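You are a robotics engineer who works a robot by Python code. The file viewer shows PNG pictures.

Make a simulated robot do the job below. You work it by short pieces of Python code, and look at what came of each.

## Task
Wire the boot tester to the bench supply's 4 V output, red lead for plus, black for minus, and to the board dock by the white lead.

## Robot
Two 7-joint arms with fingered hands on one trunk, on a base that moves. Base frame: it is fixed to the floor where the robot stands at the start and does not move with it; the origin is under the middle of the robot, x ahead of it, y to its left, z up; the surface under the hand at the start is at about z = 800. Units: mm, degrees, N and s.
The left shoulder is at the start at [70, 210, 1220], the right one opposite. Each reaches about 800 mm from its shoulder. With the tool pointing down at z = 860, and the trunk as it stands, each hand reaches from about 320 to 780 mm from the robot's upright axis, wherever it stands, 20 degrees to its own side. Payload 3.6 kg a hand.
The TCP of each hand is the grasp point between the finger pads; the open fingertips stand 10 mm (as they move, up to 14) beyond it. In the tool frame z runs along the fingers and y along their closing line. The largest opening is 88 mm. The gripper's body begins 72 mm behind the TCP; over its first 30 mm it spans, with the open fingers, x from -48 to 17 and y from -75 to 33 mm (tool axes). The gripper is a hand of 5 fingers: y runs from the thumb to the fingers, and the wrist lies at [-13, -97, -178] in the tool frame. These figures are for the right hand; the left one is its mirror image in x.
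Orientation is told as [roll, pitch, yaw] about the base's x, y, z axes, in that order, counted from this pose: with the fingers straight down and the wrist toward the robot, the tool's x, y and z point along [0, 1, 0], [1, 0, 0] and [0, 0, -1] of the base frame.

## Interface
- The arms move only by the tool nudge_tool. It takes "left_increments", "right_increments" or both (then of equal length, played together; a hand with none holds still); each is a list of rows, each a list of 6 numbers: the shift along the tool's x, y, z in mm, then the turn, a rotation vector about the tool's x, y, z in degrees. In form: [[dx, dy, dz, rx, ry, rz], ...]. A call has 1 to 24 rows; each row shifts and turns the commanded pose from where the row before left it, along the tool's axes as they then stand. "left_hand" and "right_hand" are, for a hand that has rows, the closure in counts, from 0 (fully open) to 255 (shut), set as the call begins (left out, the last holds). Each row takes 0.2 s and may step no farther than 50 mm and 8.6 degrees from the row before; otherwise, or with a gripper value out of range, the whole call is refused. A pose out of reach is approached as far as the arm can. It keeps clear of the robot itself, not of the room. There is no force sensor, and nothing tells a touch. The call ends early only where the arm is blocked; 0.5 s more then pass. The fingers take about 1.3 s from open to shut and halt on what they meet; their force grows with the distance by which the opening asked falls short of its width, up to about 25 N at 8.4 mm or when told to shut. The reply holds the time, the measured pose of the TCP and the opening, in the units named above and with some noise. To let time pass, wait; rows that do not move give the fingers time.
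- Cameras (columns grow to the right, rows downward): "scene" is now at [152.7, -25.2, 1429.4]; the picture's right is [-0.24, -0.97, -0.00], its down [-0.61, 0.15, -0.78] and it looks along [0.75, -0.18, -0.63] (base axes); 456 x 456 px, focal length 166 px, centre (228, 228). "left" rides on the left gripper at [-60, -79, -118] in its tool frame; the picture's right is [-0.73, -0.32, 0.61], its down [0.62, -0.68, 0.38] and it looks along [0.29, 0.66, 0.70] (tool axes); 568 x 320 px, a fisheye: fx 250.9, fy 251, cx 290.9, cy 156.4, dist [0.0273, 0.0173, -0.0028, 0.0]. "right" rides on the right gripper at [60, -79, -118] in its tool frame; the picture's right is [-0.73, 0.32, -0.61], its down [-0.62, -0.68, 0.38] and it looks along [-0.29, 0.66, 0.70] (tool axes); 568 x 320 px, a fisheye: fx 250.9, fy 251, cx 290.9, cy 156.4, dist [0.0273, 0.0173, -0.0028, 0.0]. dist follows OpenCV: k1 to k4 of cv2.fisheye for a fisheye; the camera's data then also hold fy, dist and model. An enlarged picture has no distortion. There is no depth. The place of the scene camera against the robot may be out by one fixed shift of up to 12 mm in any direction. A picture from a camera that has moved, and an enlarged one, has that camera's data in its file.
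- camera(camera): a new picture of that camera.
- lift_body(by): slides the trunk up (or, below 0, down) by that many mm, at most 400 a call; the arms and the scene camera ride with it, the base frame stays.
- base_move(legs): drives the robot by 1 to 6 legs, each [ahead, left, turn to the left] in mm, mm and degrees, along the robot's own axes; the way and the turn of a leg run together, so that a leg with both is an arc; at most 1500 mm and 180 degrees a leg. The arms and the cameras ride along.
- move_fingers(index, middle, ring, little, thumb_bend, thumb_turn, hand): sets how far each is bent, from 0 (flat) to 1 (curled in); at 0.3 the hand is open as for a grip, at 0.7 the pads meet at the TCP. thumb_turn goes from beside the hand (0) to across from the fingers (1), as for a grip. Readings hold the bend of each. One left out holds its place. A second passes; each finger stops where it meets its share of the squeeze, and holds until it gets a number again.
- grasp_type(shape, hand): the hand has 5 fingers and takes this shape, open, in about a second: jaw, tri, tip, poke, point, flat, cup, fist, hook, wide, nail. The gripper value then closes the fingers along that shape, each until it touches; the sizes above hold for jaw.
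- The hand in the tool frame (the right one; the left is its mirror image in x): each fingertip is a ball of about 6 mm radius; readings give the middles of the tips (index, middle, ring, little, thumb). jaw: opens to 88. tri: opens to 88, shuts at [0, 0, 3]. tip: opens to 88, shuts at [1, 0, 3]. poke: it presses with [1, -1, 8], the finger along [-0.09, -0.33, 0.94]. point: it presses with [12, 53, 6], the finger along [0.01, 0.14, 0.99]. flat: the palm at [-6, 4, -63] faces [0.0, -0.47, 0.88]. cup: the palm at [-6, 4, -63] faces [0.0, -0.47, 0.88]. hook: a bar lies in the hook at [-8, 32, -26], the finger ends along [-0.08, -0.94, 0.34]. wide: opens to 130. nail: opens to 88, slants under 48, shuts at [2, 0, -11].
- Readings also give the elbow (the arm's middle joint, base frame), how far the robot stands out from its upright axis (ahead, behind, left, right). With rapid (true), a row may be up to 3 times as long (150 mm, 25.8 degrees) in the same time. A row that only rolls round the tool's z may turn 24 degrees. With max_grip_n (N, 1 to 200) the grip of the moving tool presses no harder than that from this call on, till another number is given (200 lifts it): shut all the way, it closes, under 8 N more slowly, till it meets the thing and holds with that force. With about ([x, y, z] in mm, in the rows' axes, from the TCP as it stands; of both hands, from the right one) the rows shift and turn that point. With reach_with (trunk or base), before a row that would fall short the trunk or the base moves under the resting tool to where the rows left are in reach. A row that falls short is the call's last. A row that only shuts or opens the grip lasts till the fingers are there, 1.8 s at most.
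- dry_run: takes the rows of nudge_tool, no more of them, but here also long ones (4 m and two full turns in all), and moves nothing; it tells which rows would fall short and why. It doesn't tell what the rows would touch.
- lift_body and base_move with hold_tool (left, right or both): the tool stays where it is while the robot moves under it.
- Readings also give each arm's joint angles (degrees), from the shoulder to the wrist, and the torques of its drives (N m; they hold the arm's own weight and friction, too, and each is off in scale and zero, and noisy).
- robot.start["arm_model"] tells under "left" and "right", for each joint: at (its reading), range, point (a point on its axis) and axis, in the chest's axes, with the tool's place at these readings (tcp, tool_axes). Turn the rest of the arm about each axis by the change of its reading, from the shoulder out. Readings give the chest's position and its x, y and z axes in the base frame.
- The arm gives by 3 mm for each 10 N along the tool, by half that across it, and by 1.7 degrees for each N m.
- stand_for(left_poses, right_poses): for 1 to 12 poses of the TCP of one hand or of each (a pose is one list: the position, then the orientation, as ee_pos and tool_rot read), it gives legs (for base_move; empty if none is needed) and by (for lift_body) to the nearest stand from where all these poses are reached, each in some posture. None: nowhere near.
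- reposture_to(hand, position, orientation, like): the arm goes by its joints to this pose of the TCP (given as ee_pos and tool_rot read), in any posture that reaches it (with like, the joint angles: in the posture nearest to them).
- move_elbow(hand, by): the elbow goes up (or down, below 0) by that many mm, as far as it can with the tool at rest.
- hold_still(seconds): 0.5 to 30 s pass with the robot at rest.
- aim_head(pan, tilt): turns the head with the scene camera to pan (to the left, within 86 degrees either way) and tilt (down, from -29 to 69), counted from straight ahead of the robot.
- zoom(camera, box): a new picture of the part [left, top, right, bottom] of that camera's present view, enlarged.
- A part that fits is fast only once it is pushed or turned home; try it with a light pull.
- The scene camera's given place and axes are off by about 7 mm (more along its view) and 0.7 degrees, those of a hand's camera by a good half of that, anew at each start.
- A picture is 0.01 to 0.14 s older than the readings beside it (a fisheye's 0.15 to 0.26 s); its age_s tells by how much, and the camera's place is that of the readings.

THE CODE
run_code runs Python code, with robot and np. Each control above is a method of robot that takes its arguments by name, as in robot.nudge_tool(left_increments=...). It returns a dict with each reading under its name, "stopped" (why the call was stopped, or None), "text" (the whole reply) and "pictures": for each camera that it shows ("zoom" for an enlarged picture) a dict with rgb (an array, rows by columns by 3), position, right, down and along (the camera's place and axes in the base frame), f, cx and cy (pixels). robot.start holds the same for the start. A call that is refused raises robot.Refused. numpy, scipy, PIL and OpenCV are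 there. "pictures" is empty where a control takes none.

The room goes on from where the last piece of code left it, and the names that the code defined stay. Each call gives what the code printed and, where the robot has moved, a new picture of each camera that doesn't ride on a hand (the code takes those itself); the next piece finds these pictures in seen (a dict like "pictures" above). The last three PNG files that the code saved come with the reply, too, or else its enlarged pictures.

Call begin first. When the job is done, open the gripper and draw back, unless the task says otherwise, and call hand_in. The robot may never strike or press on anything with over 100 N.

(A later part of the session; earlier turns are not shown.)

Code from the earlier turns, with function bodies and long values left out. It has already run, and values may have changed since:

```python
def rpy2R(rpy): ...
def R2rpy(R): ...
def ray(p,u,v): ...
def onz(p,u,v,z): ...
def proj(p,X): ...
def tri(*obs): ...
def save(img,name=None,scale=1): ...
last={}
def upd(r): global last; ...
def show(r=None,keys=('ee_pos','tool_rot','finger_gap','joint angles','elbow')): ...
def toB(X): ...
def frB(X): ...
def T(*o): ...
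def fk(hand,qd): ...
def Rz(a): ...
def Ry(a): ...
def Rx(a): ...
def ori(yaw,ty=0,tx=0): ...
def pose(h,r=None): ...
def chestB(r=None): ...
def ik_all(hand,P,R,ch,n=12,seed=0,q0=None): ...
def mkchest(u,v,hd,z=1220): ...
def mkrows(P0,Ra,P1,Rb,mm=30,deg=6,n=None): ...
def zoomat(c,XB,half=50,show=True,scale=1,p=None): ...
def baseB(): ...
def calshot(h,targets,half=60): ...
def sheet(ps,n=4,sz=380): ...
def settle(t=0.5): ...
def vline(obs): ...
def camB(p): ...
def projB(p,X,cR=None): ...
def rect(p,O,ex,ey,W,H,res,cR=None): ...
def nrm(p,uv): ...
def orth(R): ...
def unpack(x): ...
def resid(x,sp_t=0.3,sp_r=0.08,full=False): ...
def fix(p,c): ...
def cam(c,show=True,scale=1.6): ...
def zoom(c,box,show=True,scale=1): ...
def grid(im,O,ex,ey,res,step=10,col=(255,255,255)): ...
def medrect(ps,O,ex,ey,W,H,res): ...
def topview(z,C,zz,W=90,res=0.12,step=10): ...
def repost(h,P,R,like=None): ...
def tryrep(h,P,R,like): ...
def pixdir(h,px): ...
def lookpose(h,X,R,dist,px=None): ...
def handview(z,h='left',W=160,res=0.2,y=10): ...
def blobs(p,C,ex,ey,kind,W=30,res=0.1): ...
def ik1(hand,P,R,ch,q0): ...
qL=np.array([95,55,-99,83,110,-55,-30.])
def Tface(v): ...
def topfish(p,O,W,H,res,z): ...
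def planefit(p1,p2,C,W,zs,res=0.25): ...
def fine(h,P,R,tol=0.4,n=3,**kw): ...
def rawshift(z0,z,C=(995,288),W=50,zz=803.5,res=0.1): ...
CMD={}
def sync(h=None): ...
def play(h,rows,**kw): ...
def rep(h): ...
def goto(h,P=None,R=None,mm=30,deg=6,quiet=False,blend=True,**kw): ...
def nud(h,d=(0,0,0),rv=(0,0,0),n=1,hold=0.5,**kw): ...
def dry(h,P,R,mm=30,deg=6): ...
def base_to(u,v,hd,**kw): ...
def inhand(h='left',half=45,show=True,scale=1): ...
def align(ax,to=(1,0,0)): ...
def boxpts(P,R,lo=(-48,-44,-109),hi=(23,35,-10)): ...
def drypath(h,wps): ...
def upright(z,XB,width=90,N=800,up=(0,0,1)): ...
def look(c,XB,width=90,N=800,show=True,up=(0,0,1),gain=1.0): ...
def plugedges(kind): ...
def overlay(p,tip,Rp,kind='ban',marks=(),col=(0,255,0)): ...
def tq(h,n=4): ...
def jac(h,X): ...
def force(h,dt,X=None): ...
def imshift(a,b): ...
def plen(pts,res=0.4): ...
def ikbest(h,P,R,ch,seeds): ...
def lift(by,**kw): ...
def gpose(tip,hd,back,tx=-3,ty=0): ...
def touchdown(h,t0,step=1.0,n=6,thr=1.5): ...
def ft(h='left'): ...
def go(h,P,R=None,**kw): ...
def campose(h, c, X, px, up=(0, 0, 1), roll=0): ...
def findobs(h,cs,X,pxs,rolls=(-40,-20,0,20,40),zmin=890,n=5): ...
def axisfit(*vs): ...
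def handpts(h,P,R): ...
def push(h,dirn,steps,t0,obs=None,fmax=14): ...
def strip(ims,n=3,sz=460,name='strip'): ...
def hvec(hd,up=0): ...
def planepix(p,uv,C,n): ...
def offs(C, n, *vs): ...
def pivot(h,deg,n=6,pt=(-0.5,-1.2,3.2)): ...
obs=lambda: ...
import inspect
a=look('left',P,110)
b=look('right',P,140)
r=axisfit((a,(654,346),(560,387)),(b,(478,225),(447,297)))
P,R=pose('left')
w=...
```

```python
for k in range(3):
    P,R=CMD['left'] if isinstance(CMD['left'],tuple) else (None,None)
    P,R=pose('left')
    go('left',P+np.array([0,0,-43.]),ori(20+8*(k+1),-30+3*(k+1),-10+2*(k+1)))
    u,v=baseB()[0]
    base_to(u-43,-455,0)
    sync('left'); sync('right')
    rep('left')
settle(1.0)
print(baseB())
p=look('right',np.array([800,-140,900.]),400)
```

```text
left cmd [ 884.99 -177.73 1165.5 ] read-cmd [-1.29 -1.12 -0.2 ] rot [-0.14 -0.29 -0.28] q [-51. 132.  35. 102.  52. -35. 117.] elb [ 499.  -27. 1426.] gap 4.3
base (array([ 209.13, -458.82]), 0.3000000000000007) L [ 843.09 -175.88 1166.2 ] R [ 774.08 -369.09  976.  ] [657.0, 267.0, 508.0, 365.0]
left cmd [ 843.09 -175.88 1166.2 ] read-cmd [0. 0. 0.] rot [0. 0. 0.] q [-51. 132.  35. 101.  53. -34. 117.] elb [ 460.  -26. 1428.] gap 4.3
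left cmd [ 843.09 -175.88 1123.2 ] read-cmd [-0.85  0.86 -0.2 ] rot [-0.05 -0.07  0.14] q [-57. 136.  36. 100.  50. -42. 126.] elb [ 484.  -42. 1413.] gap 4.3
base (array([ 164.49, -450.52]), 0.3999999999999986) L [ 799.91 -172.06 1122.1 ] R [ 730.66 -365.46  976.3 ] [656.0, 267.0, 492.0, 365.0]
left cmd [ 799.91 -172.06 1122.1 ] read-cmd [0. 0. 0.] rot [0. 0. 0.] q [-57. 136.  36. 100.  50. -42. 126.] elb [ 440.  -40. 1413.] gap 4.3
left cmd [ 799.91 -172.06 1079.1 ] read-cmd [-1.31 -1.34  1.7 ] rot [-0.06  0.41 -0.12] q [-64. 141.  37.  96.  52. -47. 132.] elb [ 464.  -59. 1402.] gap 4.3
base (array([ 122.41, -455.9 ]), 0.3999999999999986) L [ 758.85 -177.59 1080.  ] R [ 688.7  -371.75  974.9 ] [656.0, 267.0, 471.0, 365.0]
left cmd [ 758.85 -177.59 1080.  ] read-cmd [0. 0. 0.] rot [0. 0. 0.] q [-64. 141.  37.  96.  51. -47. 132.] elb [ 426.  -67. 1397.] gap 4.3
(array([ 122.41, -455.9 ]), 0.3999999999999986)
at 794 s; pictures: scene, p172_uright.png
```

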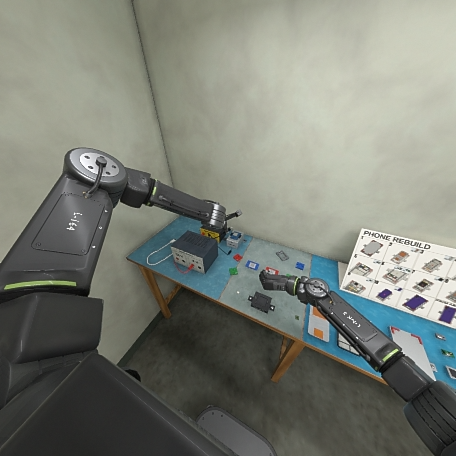

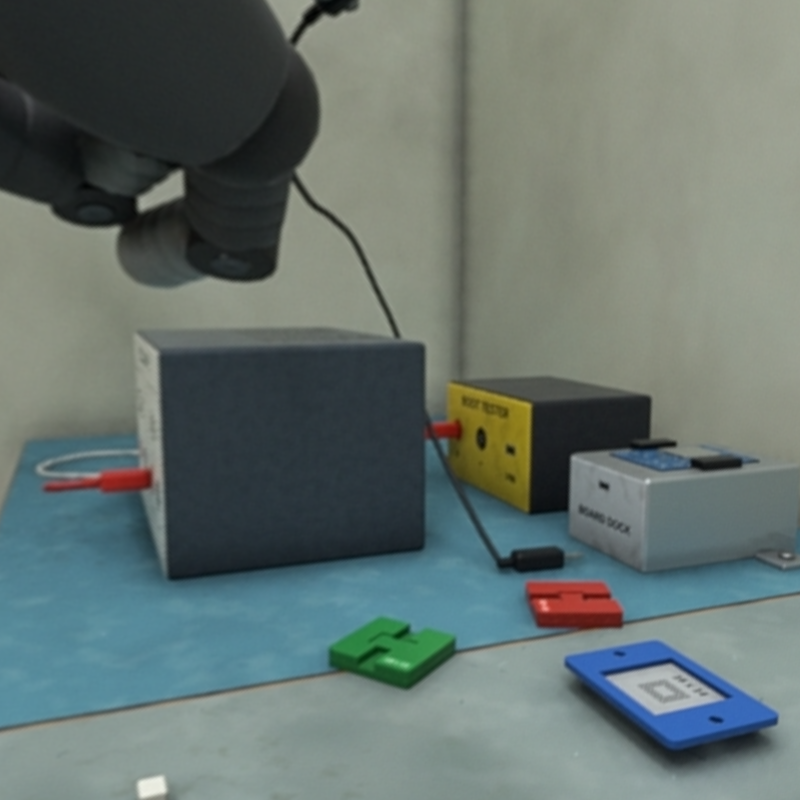

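```python
z=zoomat('scene',np.array([780,-120,900.]),40)
pl=cam('left'); save(pl['rgb'],'l',2)
pr=cam('right'); save(pr['rgb'],'r',2)
```

```text
at 794 s; pictures: p175_l.png, p176_right.png, p177_r.png
```

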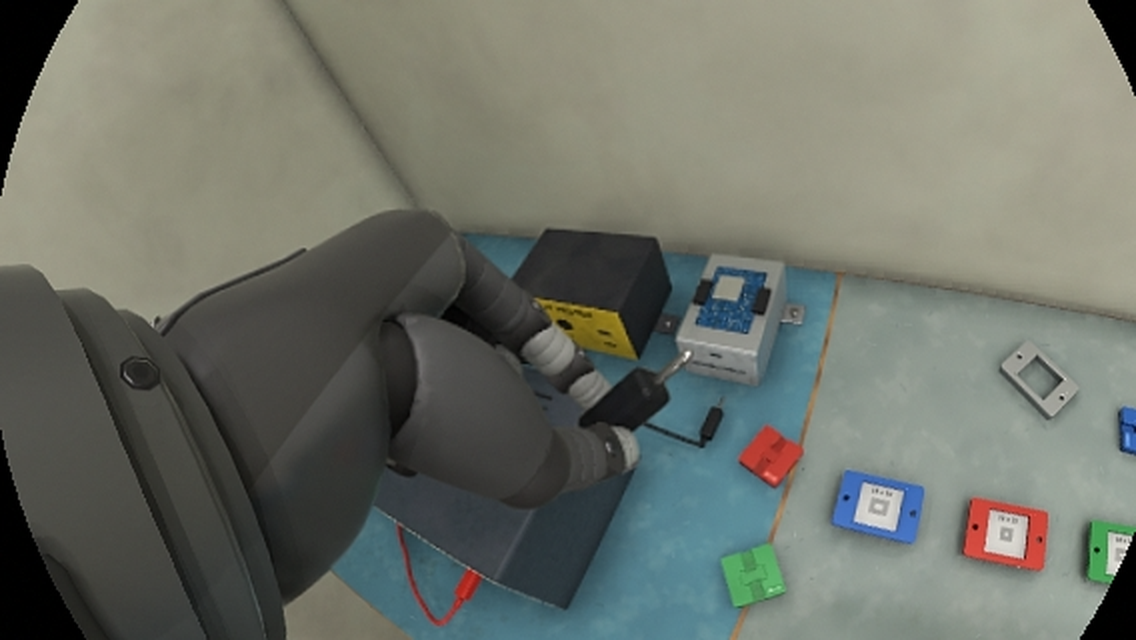

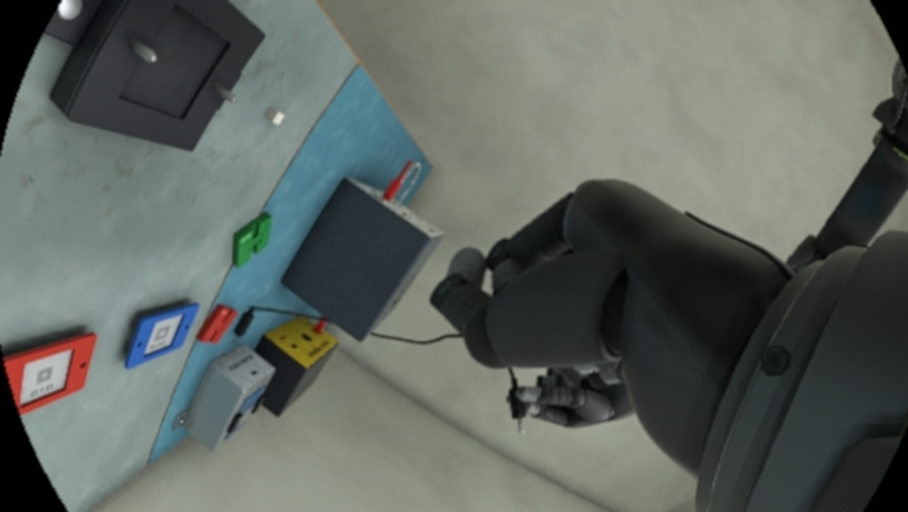

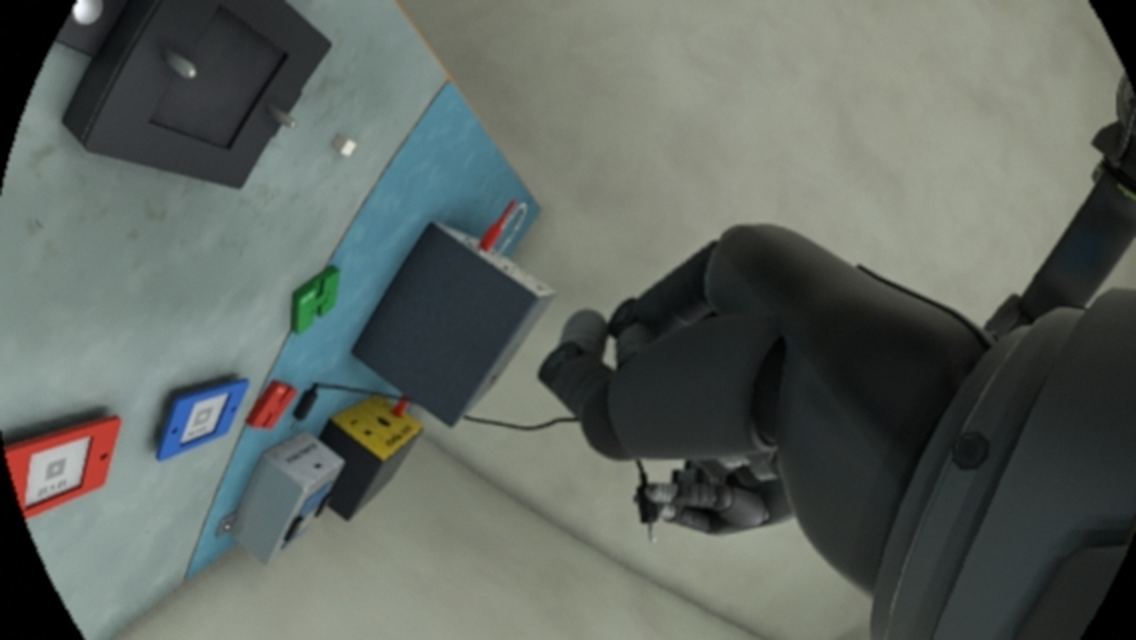

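```python
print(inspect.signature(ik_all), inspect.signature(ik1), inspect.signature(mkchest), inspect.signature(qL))
w=[((680,-200,1080),ori(44,-21,-4)),((600,-200,1060),ori(50,-18,-4)),((590,-190,1000),ori(60,-15,-4)),((590,-170,940),ori(70,-12,-4)),((600,-110,900),ori(85,-12,-4)),((640,-62,860),ori(89,-12,-4))]
for k in range(1,len(w)+1):
    print(k, drypath('left',[(np.array(p,float),R) for p,R in w[:k]]))
```

```text
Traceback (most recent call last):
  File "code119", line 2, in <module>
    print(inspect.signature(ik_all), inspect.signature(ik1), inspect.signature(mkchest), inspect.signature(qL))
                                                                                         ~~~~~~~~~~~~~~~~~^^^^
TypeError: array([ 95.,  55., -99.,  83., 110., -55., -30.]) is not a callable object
at 794 s; pictures: none, as the robot has not moved
```

```python
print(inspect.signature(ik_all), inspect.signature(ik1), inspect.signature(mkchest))
w=[((680,-200,1080),ori(44,-21,-4)),((600,-200,1060),ori(50,-18,-4)),((590,-190,1000),ori(60,-15,-4)),((590,-170,940),ori(70,-12,-4)),((600,-110,900),ori(85,-12,-4)),((640,-62,860),ori(89,-12,-4))]
for k in range(1,len(w)+1):
    print(k, drypath('left',[(np.array(p,float),R) for p,R in w[:k]]))
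am=robot.start['arm_model']['left']
print([j['range'] for j in am['joints']] if 'joints' in am else am)
```

```text
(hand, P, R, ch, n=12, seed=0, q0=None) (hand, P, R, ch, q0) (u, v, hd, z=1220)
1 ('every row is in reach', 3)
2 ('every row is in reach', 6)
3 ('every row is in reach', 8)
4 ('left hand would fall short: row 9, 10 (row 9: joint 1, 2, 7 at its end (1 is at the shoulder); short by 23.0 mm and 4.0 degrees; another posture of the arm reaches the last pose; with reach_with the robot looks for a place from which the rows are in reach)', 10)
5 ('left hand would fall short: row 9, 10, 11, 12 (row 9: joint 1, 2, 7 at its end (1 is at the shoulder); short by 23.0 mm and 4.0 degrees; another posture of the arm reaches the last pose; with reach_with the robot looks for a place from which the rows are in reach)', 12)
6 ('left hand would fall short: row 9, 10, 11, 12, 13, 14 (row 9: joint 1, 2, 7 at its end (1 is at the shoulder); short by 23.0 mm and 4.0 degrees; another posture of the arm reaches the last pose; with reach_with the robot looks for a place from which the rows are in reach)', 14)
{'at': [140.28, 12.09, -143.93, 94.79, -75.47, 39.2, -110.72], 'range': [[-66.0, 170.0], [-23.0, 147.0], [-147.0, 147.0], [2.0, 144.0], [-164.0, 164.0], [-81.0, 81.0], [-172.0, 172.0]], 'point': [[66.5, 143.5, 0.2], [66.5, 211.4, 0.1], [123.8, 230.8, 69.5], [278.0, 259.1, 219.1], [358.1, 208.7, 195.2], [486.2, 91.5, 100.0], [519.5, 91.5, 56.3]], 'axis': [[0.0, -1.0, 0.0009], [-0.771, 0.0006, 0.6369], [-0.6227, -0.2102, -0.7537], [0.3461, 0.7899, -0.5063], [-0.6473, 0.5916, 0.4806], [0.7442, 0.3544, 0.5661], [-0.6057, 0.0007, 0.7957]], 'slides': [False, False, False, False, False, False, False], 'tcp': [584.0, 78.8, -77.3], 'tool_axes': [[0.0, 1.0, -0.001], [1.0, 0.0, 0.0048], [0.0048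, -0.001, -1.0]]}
at 794 s; pictures: scene
```

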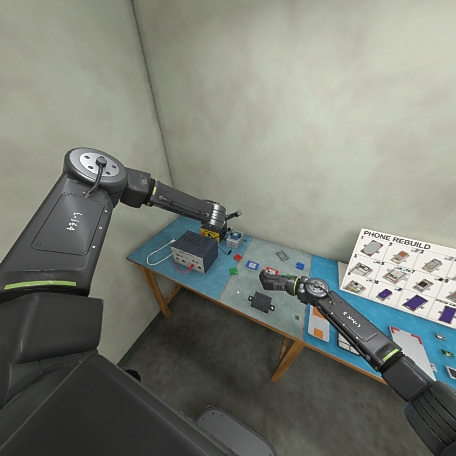

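```python
np.set_printoptions(linewidth=160)
ch=chestB()
for P_,R_ in [((680,-200,1080),ori(44,-21,-4)),((655,-60,845),ori(89,-12,-4))]:
    s=ik_all('left',np.array(P_,float),R_,ch,n=30)
    print(P_)
    for x in s: print('  ',x)
```

```text
(680, -200, 1080)
   (array([ 103.19,   55.26, -120.36,  115.85, -140.29,   68.91,  -51.04]), 12.086356039547198, array([ 384.91,   -5.83, 1338.39]))
   (array([  99.07,   56.49, -115.18,  115.88,   38.88,  -70.66,  126.72]), 10.338732566421271, array([ 382.12,   -2.38, 1326.03]))
   (array([ -56.98,  137.51,   32.11,  115.88, -136.68,   56.24,  -35.03]), 9.023617466106472, array([ 403.42,  -47.7 , 1416.49]))
   (array([-58.51, 135.8 ,  34.54, 115.91,  43.08, -57.72, 143.14]), 7.4934188350582644, array([ 401.4 ,  -41.47, 1408.62]))
(655, -60, 845)
   (array([  23.07,   -8.74,   28.12,   72.8 ,  126.25,   65.23, -102.09]), 14.256332160730992, array([ 335.22, -277.17, 1037.8 ]))
   (array([  73.98,   38.93, -125.44,   72.76, -131.47,   69.12,  -24.2 ]), 11.88371728992793, array([ 430.4 ,  -69.35, 1221.97]))
   (array([ 20.48,  -2.8 ,  18.7 ,  72.8 , -46.63, -70.46,  82.63]), 10.536267011901003, array([ 325.07, -249.84, 1030.76]))
   (array([  67.44,   41.74, -113.15,   72.8 ,   42.09,  -73.4 ,  151.37]), 7.5968788704286965, array([ 414.78,  -59.48, 1202.97]))
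   (array([ 77.48, -18.48, 132.59,  72.8 ,   3.75,  11.37, -64.47]), 4.517825906798947, array([ 478.47, -320.31, 1224.74]))
   (array([ 82.11, -13.55, 143.27,  72.81, 143.59, -13.41, 147.24]), 3.7315112283700955, array([ 488.26, -298.29, 1243.88]))
   (array([  70.84,  -23.  ,  119.41,   72.79, -134.  ,  -14.91,   83.05]), 0.0, array([ 463.54, -339.98, 1199.14]))
at 794 s; pictures: none, as the robot has not moved
```

```python
q0=np.array(last['left_joint angles'],float)
res=[]
for hd in (0,15,30,45):
  for u in (60,140,220,290):
    for v in (-650,-550,-450,-350):
      for z in (1000,1060,1120,1180):
        r=ik1('left',np.array([655,-60,845.]),ori(89,-12,-4),mkchest(u,v,hd,z),q0)
        if r is None: continue
        res.append((hd,u,v,z,r))
print(len(res), res[0])
```

```text
256 (0, 60, -650, 1000, (array([-56.96, 134.81,  20.81,  60.46,  88.06, -59.07, 107.05]), np.float64(0.01225268091789499), 9.037595932414504, array([ 328.6 , -228.23, 1099.55])))
at 794 s; pictures: none, as the robot has not moved
```

```python
ok=[x for x in res if x[4][1]<0.5]
ok.sort(key=lambda x:-x[4][2])
for x in ok[:25]: print(x[:4], np.round(x[4][0]), round(x[4][2],1), np.round(x[4][3]))
```

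```text
(0, 220, -650, 1060) [-21. 118. -13. 103.  61. -59. 131.] 21.9 [ 361. -164. 1179.]
(0, 290, -650, 1060) [  5. 118. -38. 116.  54. -59. 134.] 21.6 [ 368. -158. 1187.]
(0, 220, -650, 1120) [-35. 111.  -3. 100.  53. -60. 136.] 21.4 [ 373. -152. 1193.]
(0, 220, -650, 1000) [-11. 123. -16. 104.  70. -60. 124.] 21.1 [ 346. -178. 1154.]
(0, 290, -650, 1000) [ 11. 124. -37. 116.  64. -60. 126.] 21.1 [ 349. -175. 1160.]
(0, 140, -650, 1000) [-35. 126.   6.  86.  77. -60. 118.] 20.8 [ 336. -192. 1133.]
(0, 140, -650, 1060) [-45. 124.   9.  85.  71. -57. 125.] 20.6 [ 353. -188. 1164.]
(15, 290, -650, 1060) [-39. 124.  10. 108.  60. -61. 133.] 20.1 [ 364. -152. 1181.]
(0, 290, -650, 1120) [  0. 108. -38. 113.  45. -61. 138.] 20.0 [ 379. -142. 1199.]
(15, 290, -650, 1000) [-28. 127.   7. 108.  68. -62. 126.] 18.5 [ 345. -164. 1152.]
(0, 290, -650, 1180) [  0.  97. -40. 107.  36. -63. 138.] 17.6 [ 379. -132. 1198.]
(0, 140, -550, 1060) [-45. 131.  13.  99.  71. -65. 140.] 15.6 [ 374. -113. 1187.]
(0, 220, -550, 1060) [-28. 127.  -3. 117.  63. -66. 148.] 14.6 [ 398.  -91. 1207.]
(15, 290, -650, 1120) [-52. 125.  14. 105.  52. -58. 141.] 14.5 [ 388. -147. 1210.]
(0, 220, -550, 1120) [-42. 123.   3. 114.  55. -67. 155.] 14.4 [ 420.  -81. 1224.]
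(15, 220, -650, 1000) [-44. 133.  22.  93.  73. -63. 122.] 14.3 [ 337. -174. 1137.]
(0, 220, -550, 1000) [-17. 131.  -7. 118.  72. -67. 140.] 14.1 [ 372. -104. 1181.]
(0, 140, -550, 1000) [-35. 133.  10. 100.  78. -67. 134.] 13.6 [ 353. -119. 1159.]
(15, 220, -650, 1060) [-53. 133.  22.  93.  67. -59. 129.] 13.2 [ 355. -170. 1170.]
(0, 290, -550, 1060) [-11. 125. -22. 131.  56. -68. 153.] 13.1 [ 414.  -80. 1218.]
(0, 290, -550, 1000) [  0. 131. -23. 132.  66. -67. 143.] 12.3 [ 381.  -98. 1191.]
(15, 290, -550, 1120) [-54. 133.  19. 118.  54. -69. 157.] 11.8 [ 429.  -69. 1225.]
(15, 290, -550, 1060) [-42. 133.  16. 121.  62. -69. 150.] 11.6 [ 402.  -76. 1204.]
(15, 290, -550, 1000) [-30. 135.  14. 122.  71. -70. 142.] 11.2 [ 375.  -89. 1179.]
(0, 220, -650, 1180) [-55. 113.   7.  95.  48. -54. 145.] 11.0 [ 405. -158. 1228.]
at 794 s; pictures: none, as the robot has not moved
```

```python
go('left',np.array([690,-210,1080.]),ori(44,-21,-4))
rep('left')
base_to(200,-640,0,hold_tool='both')
sync('left'); sync('right'); rep('left'); rep('right')
settle(0.5)
p=look('right',np.array([780,-140,900.]),420)
pl=cam('left'); save(pl['rgb'],'l',2)
```

```text
left cmd [ 690. -210. 1080.] read-cmd [-0.01 -1.56 -0.1 ] rot [-0.06 -0.16 -0.05] q [-60. 137.  37. 114.  44. -58. 143.] elb [ 408.  -52. 1405.] gap 4.7
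left cmd [ 689.99 -210.62 1079.96] read-cmd [-0.01 -0.94 -0.06] rot [-0.04 -0.09 -0.03] q [-60. 137.  37. 114.  44. -58. 143.] elb [ 408.  -52. 1405.] gap 4.7
base (array([ 196.7, -640.9]), 0.3000000000000007) L [ 690.04 -207.7  1078.9 ] R [ 689.2  -367.08  974.9 ] [512.0, 267.0, 583.0, 267.0]
left cmd [ 690.04 -207.7  1078.9 ] read-cmd [0. 0. 0.] rot [0. 0. 0.] q [-27.  91.  12. 118.  40. -53. 101.] elb [ 299. -119. 1308.] gap 5.2
right cmd [ 689.2  -367.08  974.9 ] read-cmd [0. 0. 0.] rot [0. 0. 0.] q [ 51.  -2. -85.  65. -66.  12.  30.] elb [ 509. -806. 1119.] gap 0.2
Traceback (most recent call last):
  File "code124", line 7, in <module>
    p=look('right',np.array([780,-140,900.]),420)
  File "code46", line 13, in look
    u=upright(zoomat(c,XB,half,False,p=p),XB,width,N,up)
              ~~~~~~^^^^^^^^^^^^^^^^^^^^^
  File "code9", line 30, in zoomat
    z=zoom(c,[round(u-half),round(v-half),round(u+half),round(v+half)],show,scale); z['cam']=c
  File "code17", line 17, in zoom
    p=fix(robot.zoom(camera=c,box=[int(b) for b in box])['pictures']['zoom'],c)
          ~~~~~~~~~~^^^^^^^^^^^^^^^^^^^^^^^^^^^^^^^^^^^^
Refused: -2 is not a number from 0 to 320
at 801 s; pictures: scene
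```

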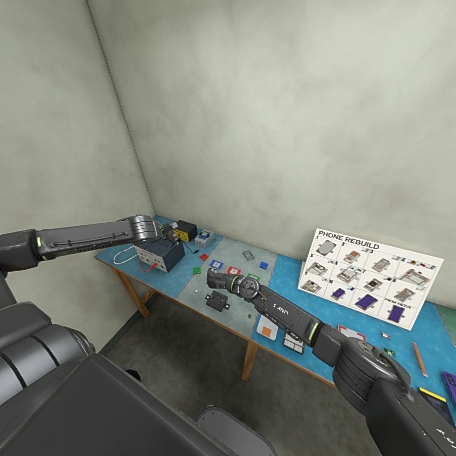

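```python
pl=cam('left'); pr=cam('right')
z=zoomat('scene',np.array([760,-140,900.]),36)
save(pl['rgb'],'l',2); save(pr['rgb'],'r',2)
```

```text
at 805 s; pictures: p180_zscene.png, p181_l.png, p182_r.png
```

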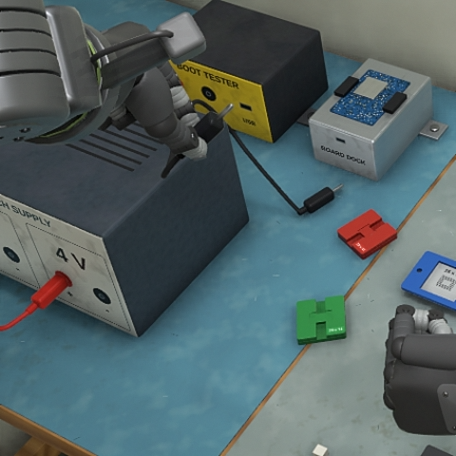

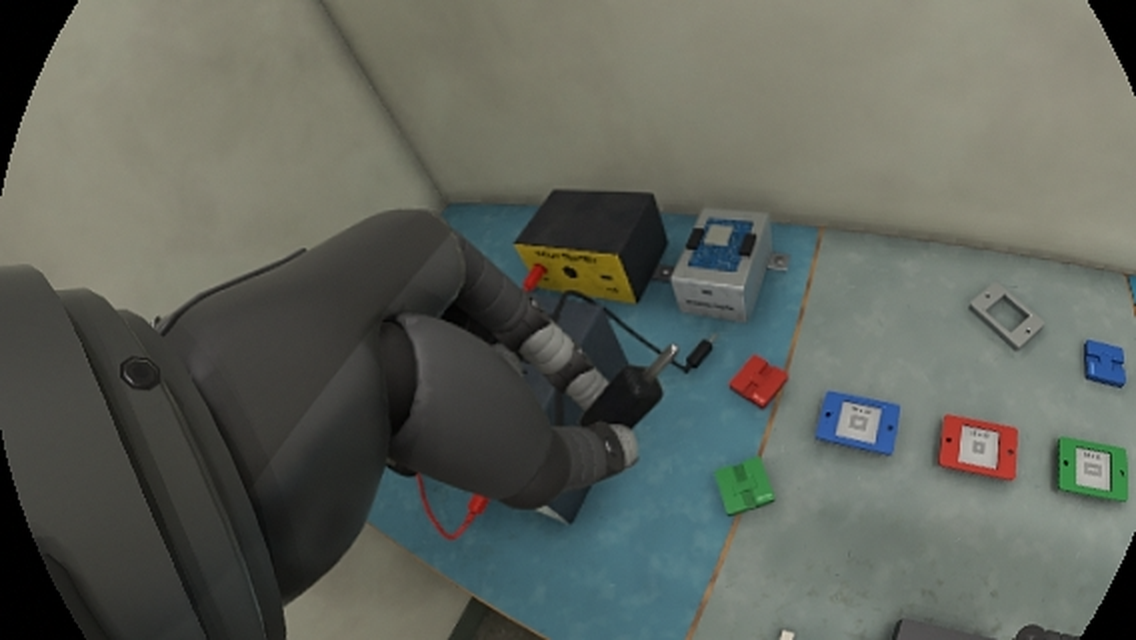

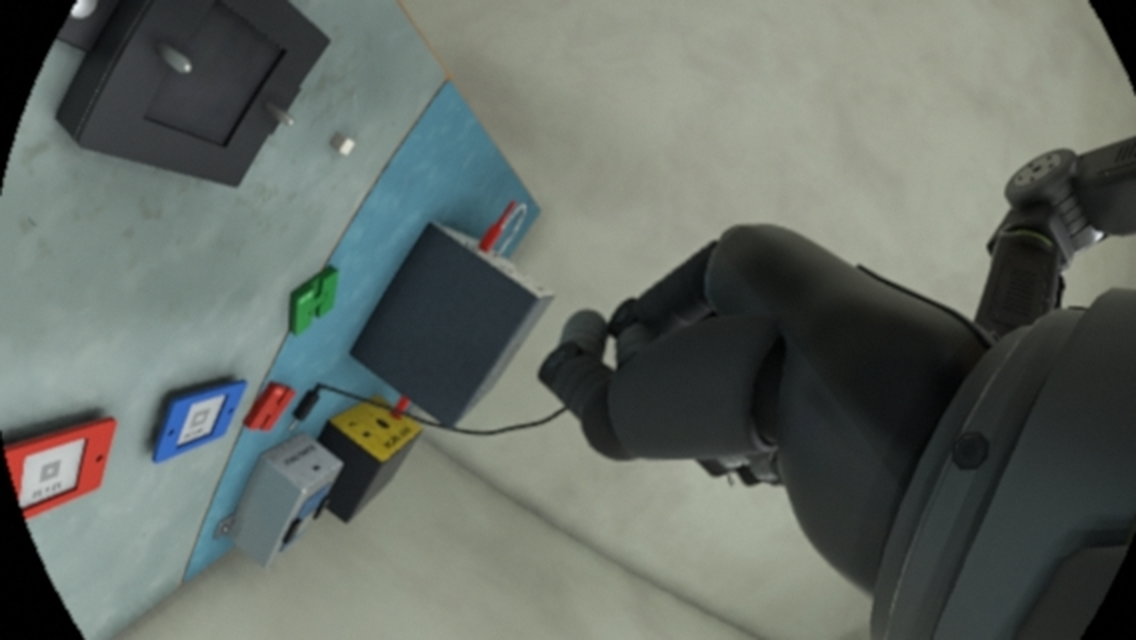

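```python
F=np.array([847,-135,810.])
w=[((770,-200,1120),ori(50,-25,-4)),((810,-205,1190),ori(60,-30,-4)),((740,-215,1175),ori(70,-30,-4)),((670,-215,1135),ori(80,-25,-4)),((610,-210,1080),ori(90,-20,-4))]
for p_,R_ in w:
    root=np.array(p_)+R_@np.array([18,-4,8.])
    print(np.round(root), round(np.linalg.norm(root-F)))
for k in range(1,len(w)+1):
    print(k, drypath('left',[(np.array(p,float),R) for p,R in w[:k]]))
```

```text
[ 758. -194. 1105.] 314
[ 798. -202. 1174.] 373
[ 728. -214. 1159.] 377
[ 657. -216. 1120.] 373
[ 596. -213. 1066.] 367
1 ('every row is in reach', 3)
2 ('every row is in reach', 6)
3 ('every row is in reach', 8)
4 ('every row is in reach', 11)
5 ('every row is in reach', 14)
at 805 s; pictures: scene
```

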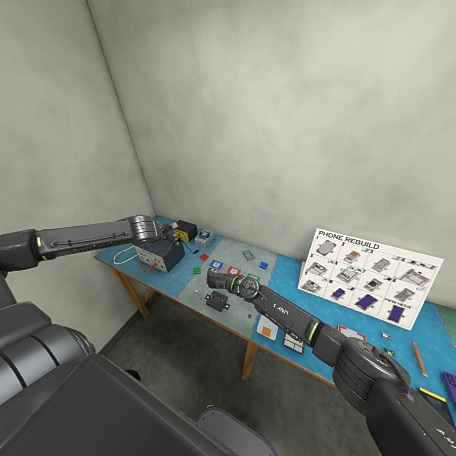

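```python
go('left',np.array([770,-200,1120.]),ori(50,-25,-4),mm=20)
go('left',np.array([815,-205,1195.]),ori(60,-30,-4),mm=20)
settle(0.7)
pl=cam('left'); pr=cam('right')
z=zoomat('scene',np.array([780,-140,950.]),50)
save(pl['rgb'],'l',2); save(pr['rgb'],'r',2)
```

```text
left cmd [ 770. -200. 1120.] read-cmd [-0.01 -1.4   3.6 ] rot [-0.13  0.04 -0.2 ] q [-41. 114.  21. 104.  50. -42. 117.] elb [ 375. -152. 1394.] gap 5.2
left cmd [ 815. -205. 1195.] read-cmd [ 1.15 -0.49 -1.8 ] rot [ 0.24 -0.06 -0.1 ] q [-42. 123.  27.  97.  60. -48. 122.] elb [ 404. -181. 1430.] gap 5.2
at 809 s; pictures: scene, p185_zscene.png, p186_l.png, p187_r.png
```

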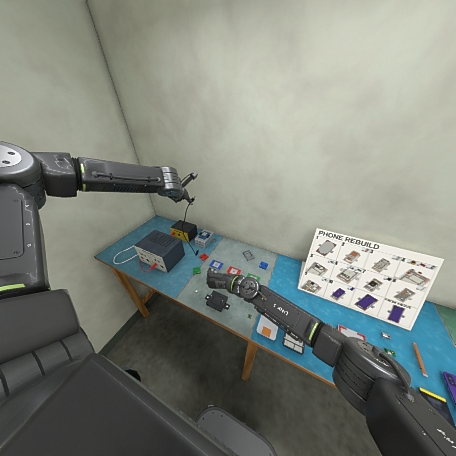

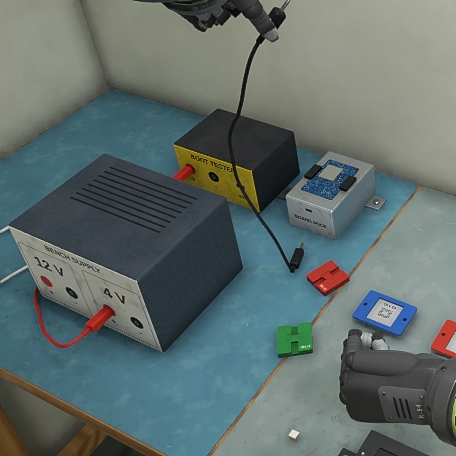

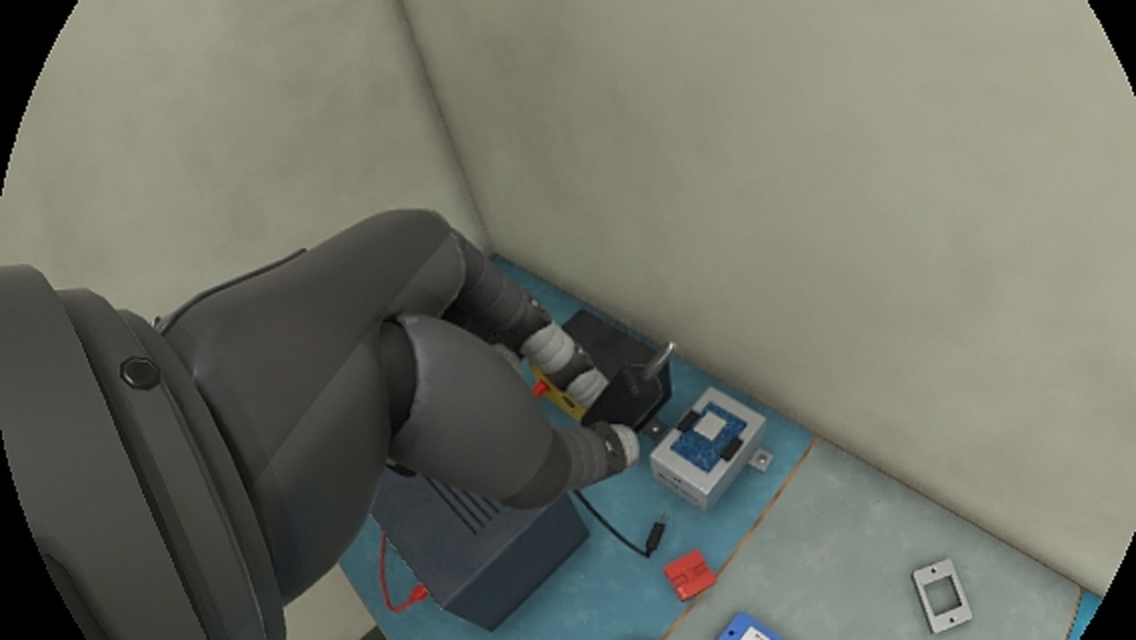

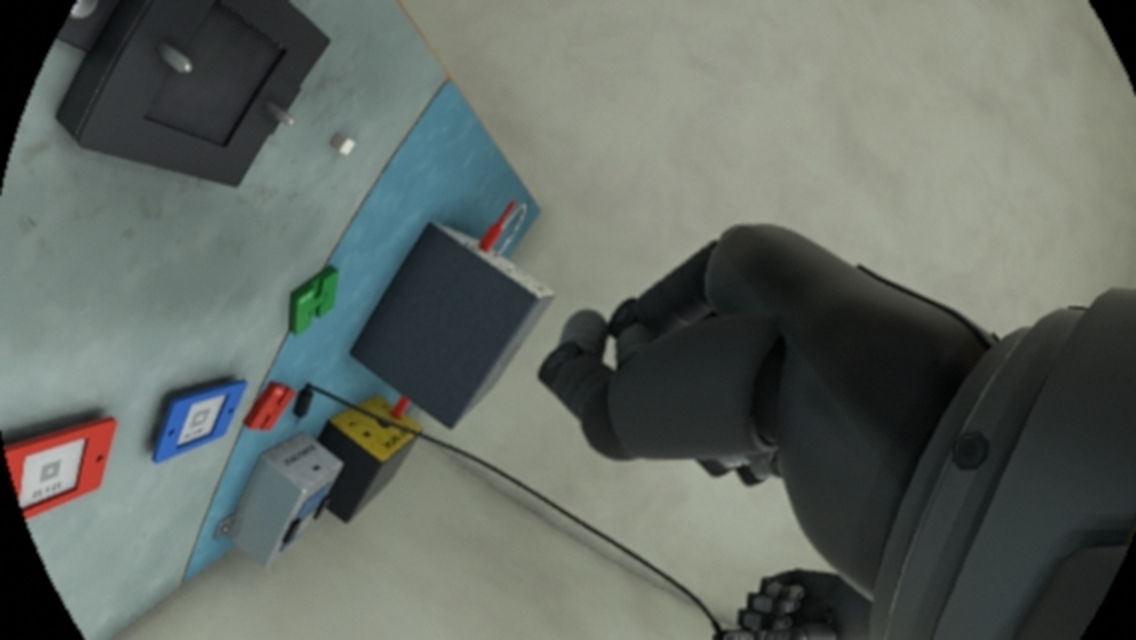

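```python
go('left',np.array([740,-215,1182.]),ori(72,-30,-4),mm=20)
go('left',np.array([665,-215,1142.]),ori(84,-28,-4),mm=20)
go('left',np.array([600,-210,1088.]),ori(95,-25,-4),mm=20)
settle(0.7)
pl=cam('left'); pr=cam('right')
z=zoomat('scene',np.array([720,-140,930.]),50)
save(pl['rgb'],'l',2); save(pr['rgb'],'r',2)
```

```text
left cmd [ 740. -215. 1182.] read-cmd [-2.38 -1.17  0.1 ] rot [ 0.13 -0.39 -0.02] q [-33. 116.  23. 116.  51. -68. 139.] elb [ 368. -155. 1414.] gap 3.9
left cmd [ 665. -215. 1142.] read-cmd [ 1.56 -0.73 -0.4 ] rot [-0.11  0.27 -0.06] q [-25. 122.   6. 128.  52. -74. 160.] elb [ 362. -170. 1444.] gap 4.4
SKIP [ 600. -210. 1088.] left hand would fall short: row 3 (row 3: joint 6, 7 at its end (1 is at the shoulder); short by 11.0 mm and 2.0 degrees; another posture of the arm reaches the last pose; with reach_with the robot looks for a place from which the rows are in reach)
at 814 s; pictures: scene, p190_zscene.png, p191_l.png, p192_r.png
```

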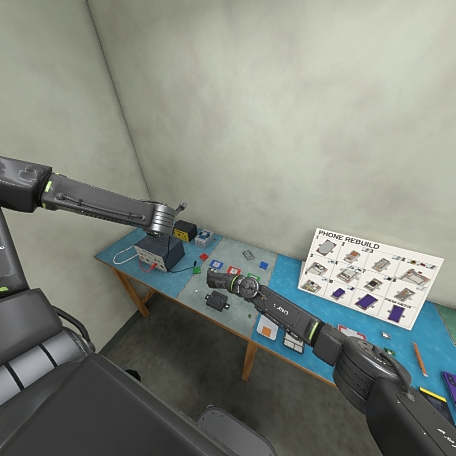

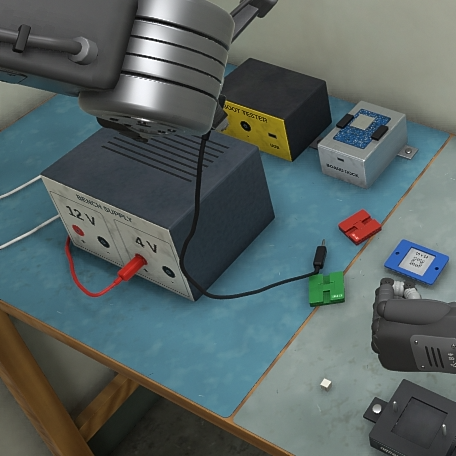

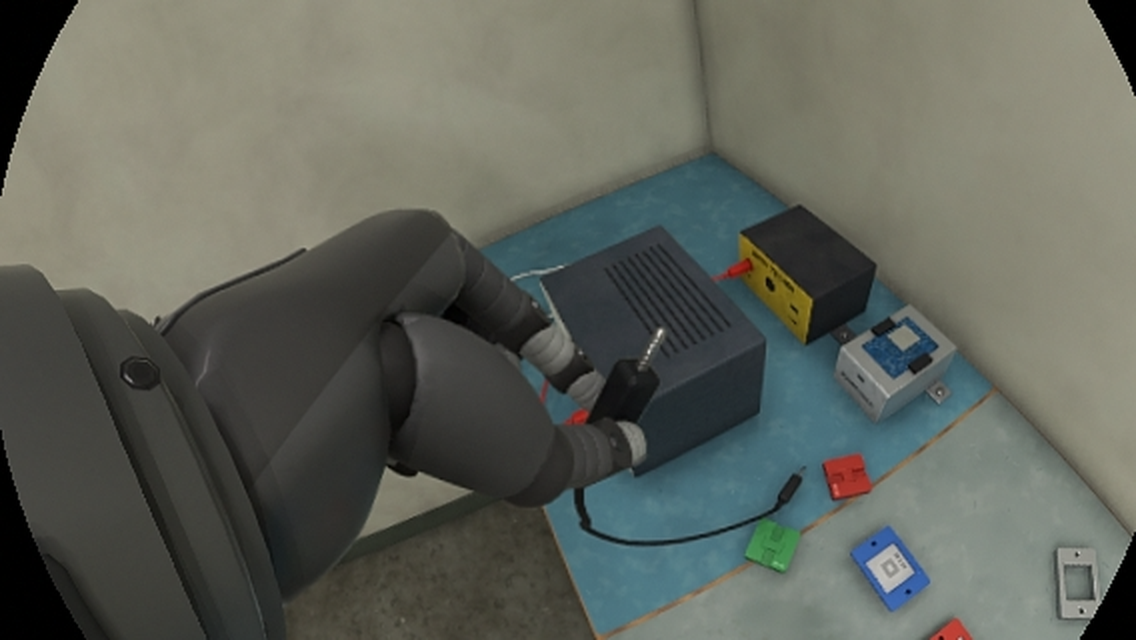

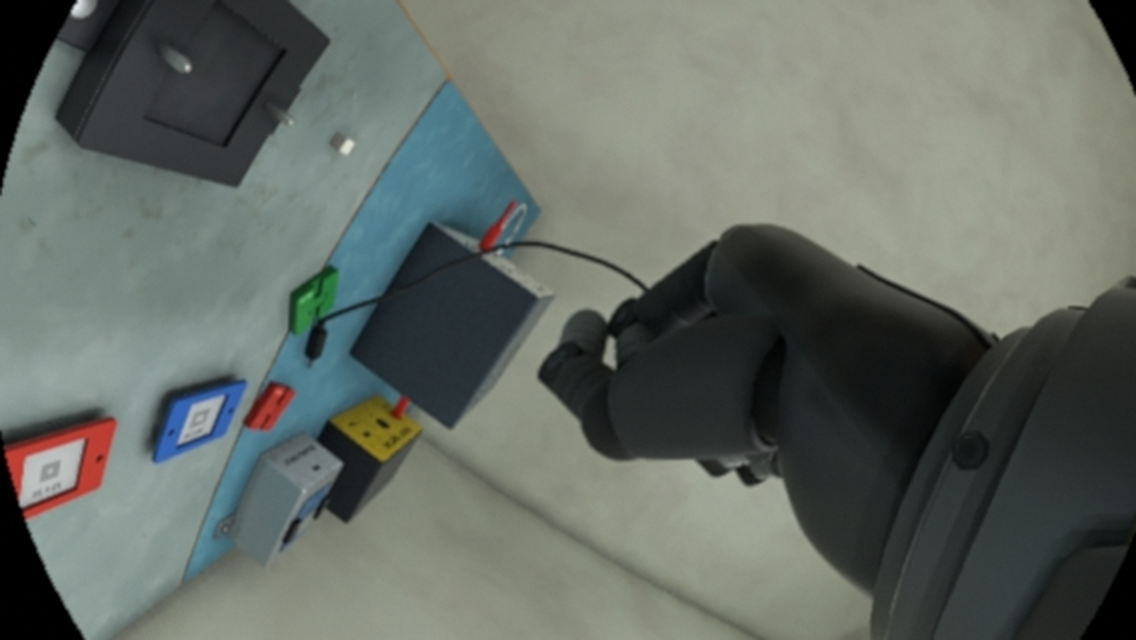

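```python
go('left',np.array([665,-175,1125.]),ori(80,-18,-4),mm=15)
lift(-70,hold_tool='right'); sync('left'); sync('right'); rep('left')
P,R=pose('left')
go('left',np.array([650,-140,P[2]]),ori(82,-12,-4),mm=15)
lift(-60,hold_tool='right'); sync('left'); sync('right'); rep('left'); rep('right')
settle(0.7)
pl=cam('left'); pr=cam('right')
z=zoomat('scene',np.array([700,-140,880.]),50)
save(pl['rgb'],'l',2); save(pr['rgb'],'r',2)
```

```text
left cmd [ 665. -175. 1125.] read-cmd [-0.44 -1.12  0.6 ] rot [-0.18  0.17  0.17] q [-24. 122.   1. 120.  57. -67. 144.] elb [ 362. -168. 1450.] gap 4.4
chest [ 203.51 -639.1  1242.3 ] L [ 664.6  -177.07 1055.9 ] R [ 689.65 -367.13  974.8 ]
left cmd [ 664.6  -177.07 1055.9 ] read-cmd [0. 0. 0.] rot [0. 0. 0.] q [-24. 122.   1. 120.  57. -67. 145.] elb [ 361. -168. 1380.] gap 4.4
left cmd [ 650.  -140.  1055.9] read-cmd [ 2.43  1.19 -1.8 ] rot [ 0.08 -0.08 -0.24] q [-21. 122.  -4. 116.  61. -66. 135.] elb [ 351. -167. 1379.] gap 4.3
chest [ 202.56 -637.43 1182.  ] L [ 651.29 -138.91  996.4 ] R [ 689.81 -367.28  976.2 ]
left cmd [ 651.29 -138.91  996.4 ] read-cmd [0. 0. 0.] rot [0. 0. 0.] q [-21. 122.  -4. 116.  62. -66. 136.] elb [ 353. -167. 1326.] gap 4.3
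right cmd [ 689.81 -367.28  976.2 ] read-cmd [0. 0. 0.] rot [0. 0. 0.] q [  86.   -0. -111.   83.  -52.   -6.   57.] elb [ 575. -818. 1152.] gap 0.2
at 821 s; pictures: scene, p195_zscene.png, p196_l.png, p197_r.png
```

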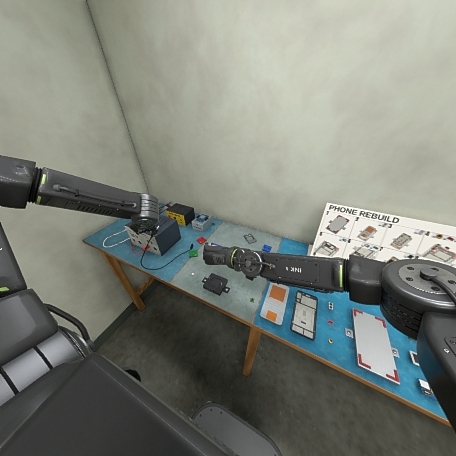

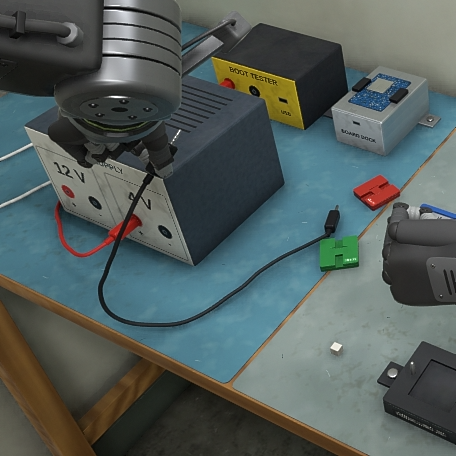

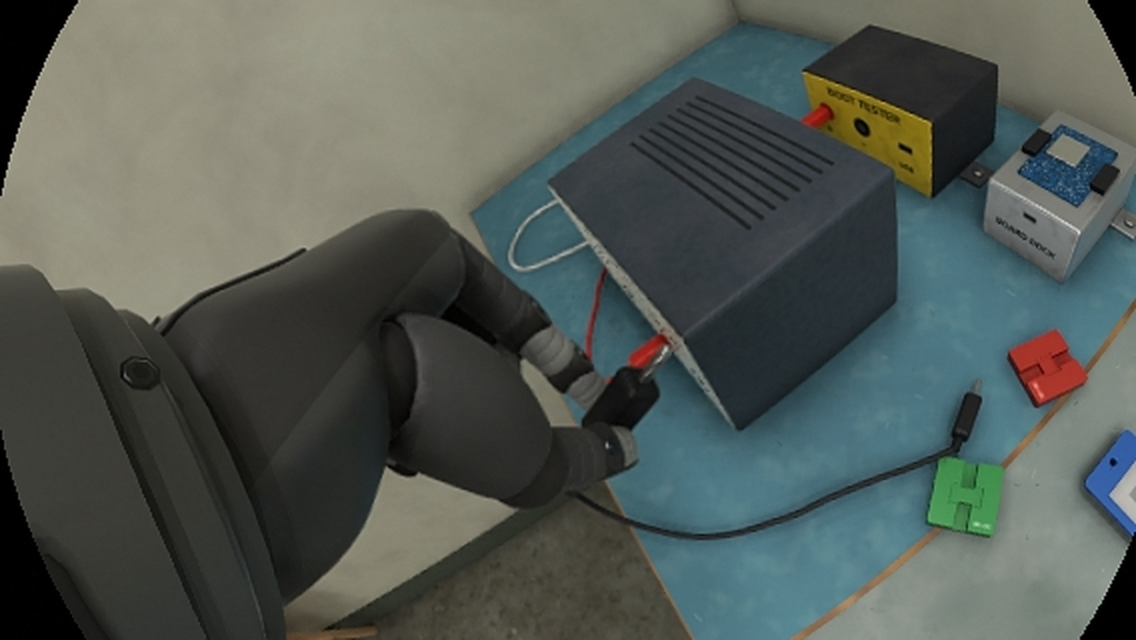

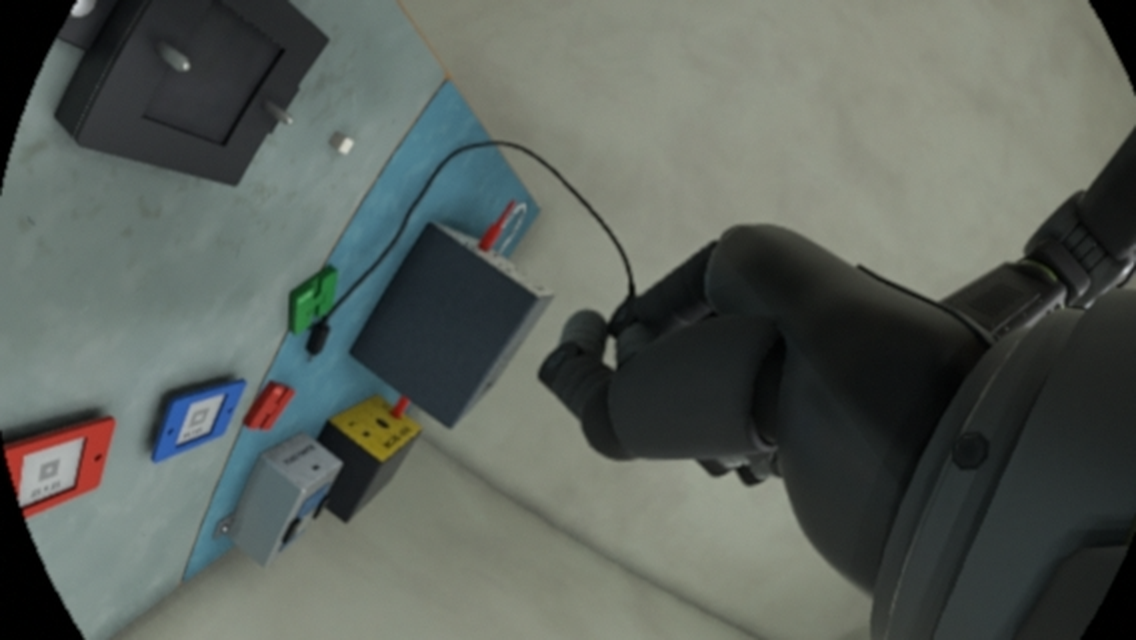

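```python
Xs=np.array([680,-60.5,841.5])
Pc,Rc=campose('right',np.array([645,-450,935.]),Xs,(200,130),roll=-100)
print(Pc, dry('right',Pc,Rc))
print(drypath('left',[(np.array([635,-110,930.]),ori(86,-12,-4)),(np.array([635,-70,870.]),ori(89,-12,-4)),(np.array([655,-62,845.]),ori(89,-15,-4))]))
```

```text
[ 653.61 -299.62  967.82] every row is in reach
('every row is in reach', 5)
at 821 s; pictures: scene
```

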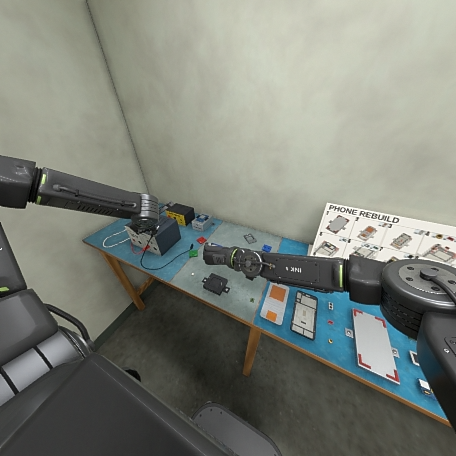

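```python
go('left',np.array([635,-110,930.]),ori(86,-12,-4),mm=15)
go('left',np.array([630,-70,872.]),ori(89,-12,-4),mm=15)
go('right',Pc,Rc,mm=20)
settle(0.8)
P,R=pose('left')
a=look('left',P+np.array([25,0,0]),130); b=look('right',P+np.array([25,0,-10]),150)
z=zoomat('scene',np.array([700,-140,850.]),50)
```

```text
left cmd [ 635. -110.  930.] read-cmd [ 0.05 -0.6  -1.8 ] rot [-0.19  0.34 -0.01] q [-31. 116.  -3. 112.  54. -65. 142.] elb [ 364. -154. 1280.] gap 4.3
left cmd [630. -70. 872.] read-cmd [-0.36 -0.14 -1.7 ] rot [-0.31  0.03 -0.13] q [-46. 114.   2. 102.  49. -58. 146.] elb [ 375. -146. 1251.] gap 4.3
right cmd [ 653.61 -299.62  967.82] read-cmd [-0.33  0.35  0.68] rot [0.09 0.03 0.17] q [ 64.  -8. -90.  72. -68.   9.  36.] elb [ 542. -779. 1050.] gap 0.2
at 826 s; pictures: scene, p198_uleft.png, p199_uright.png, p200_zscene.png
```

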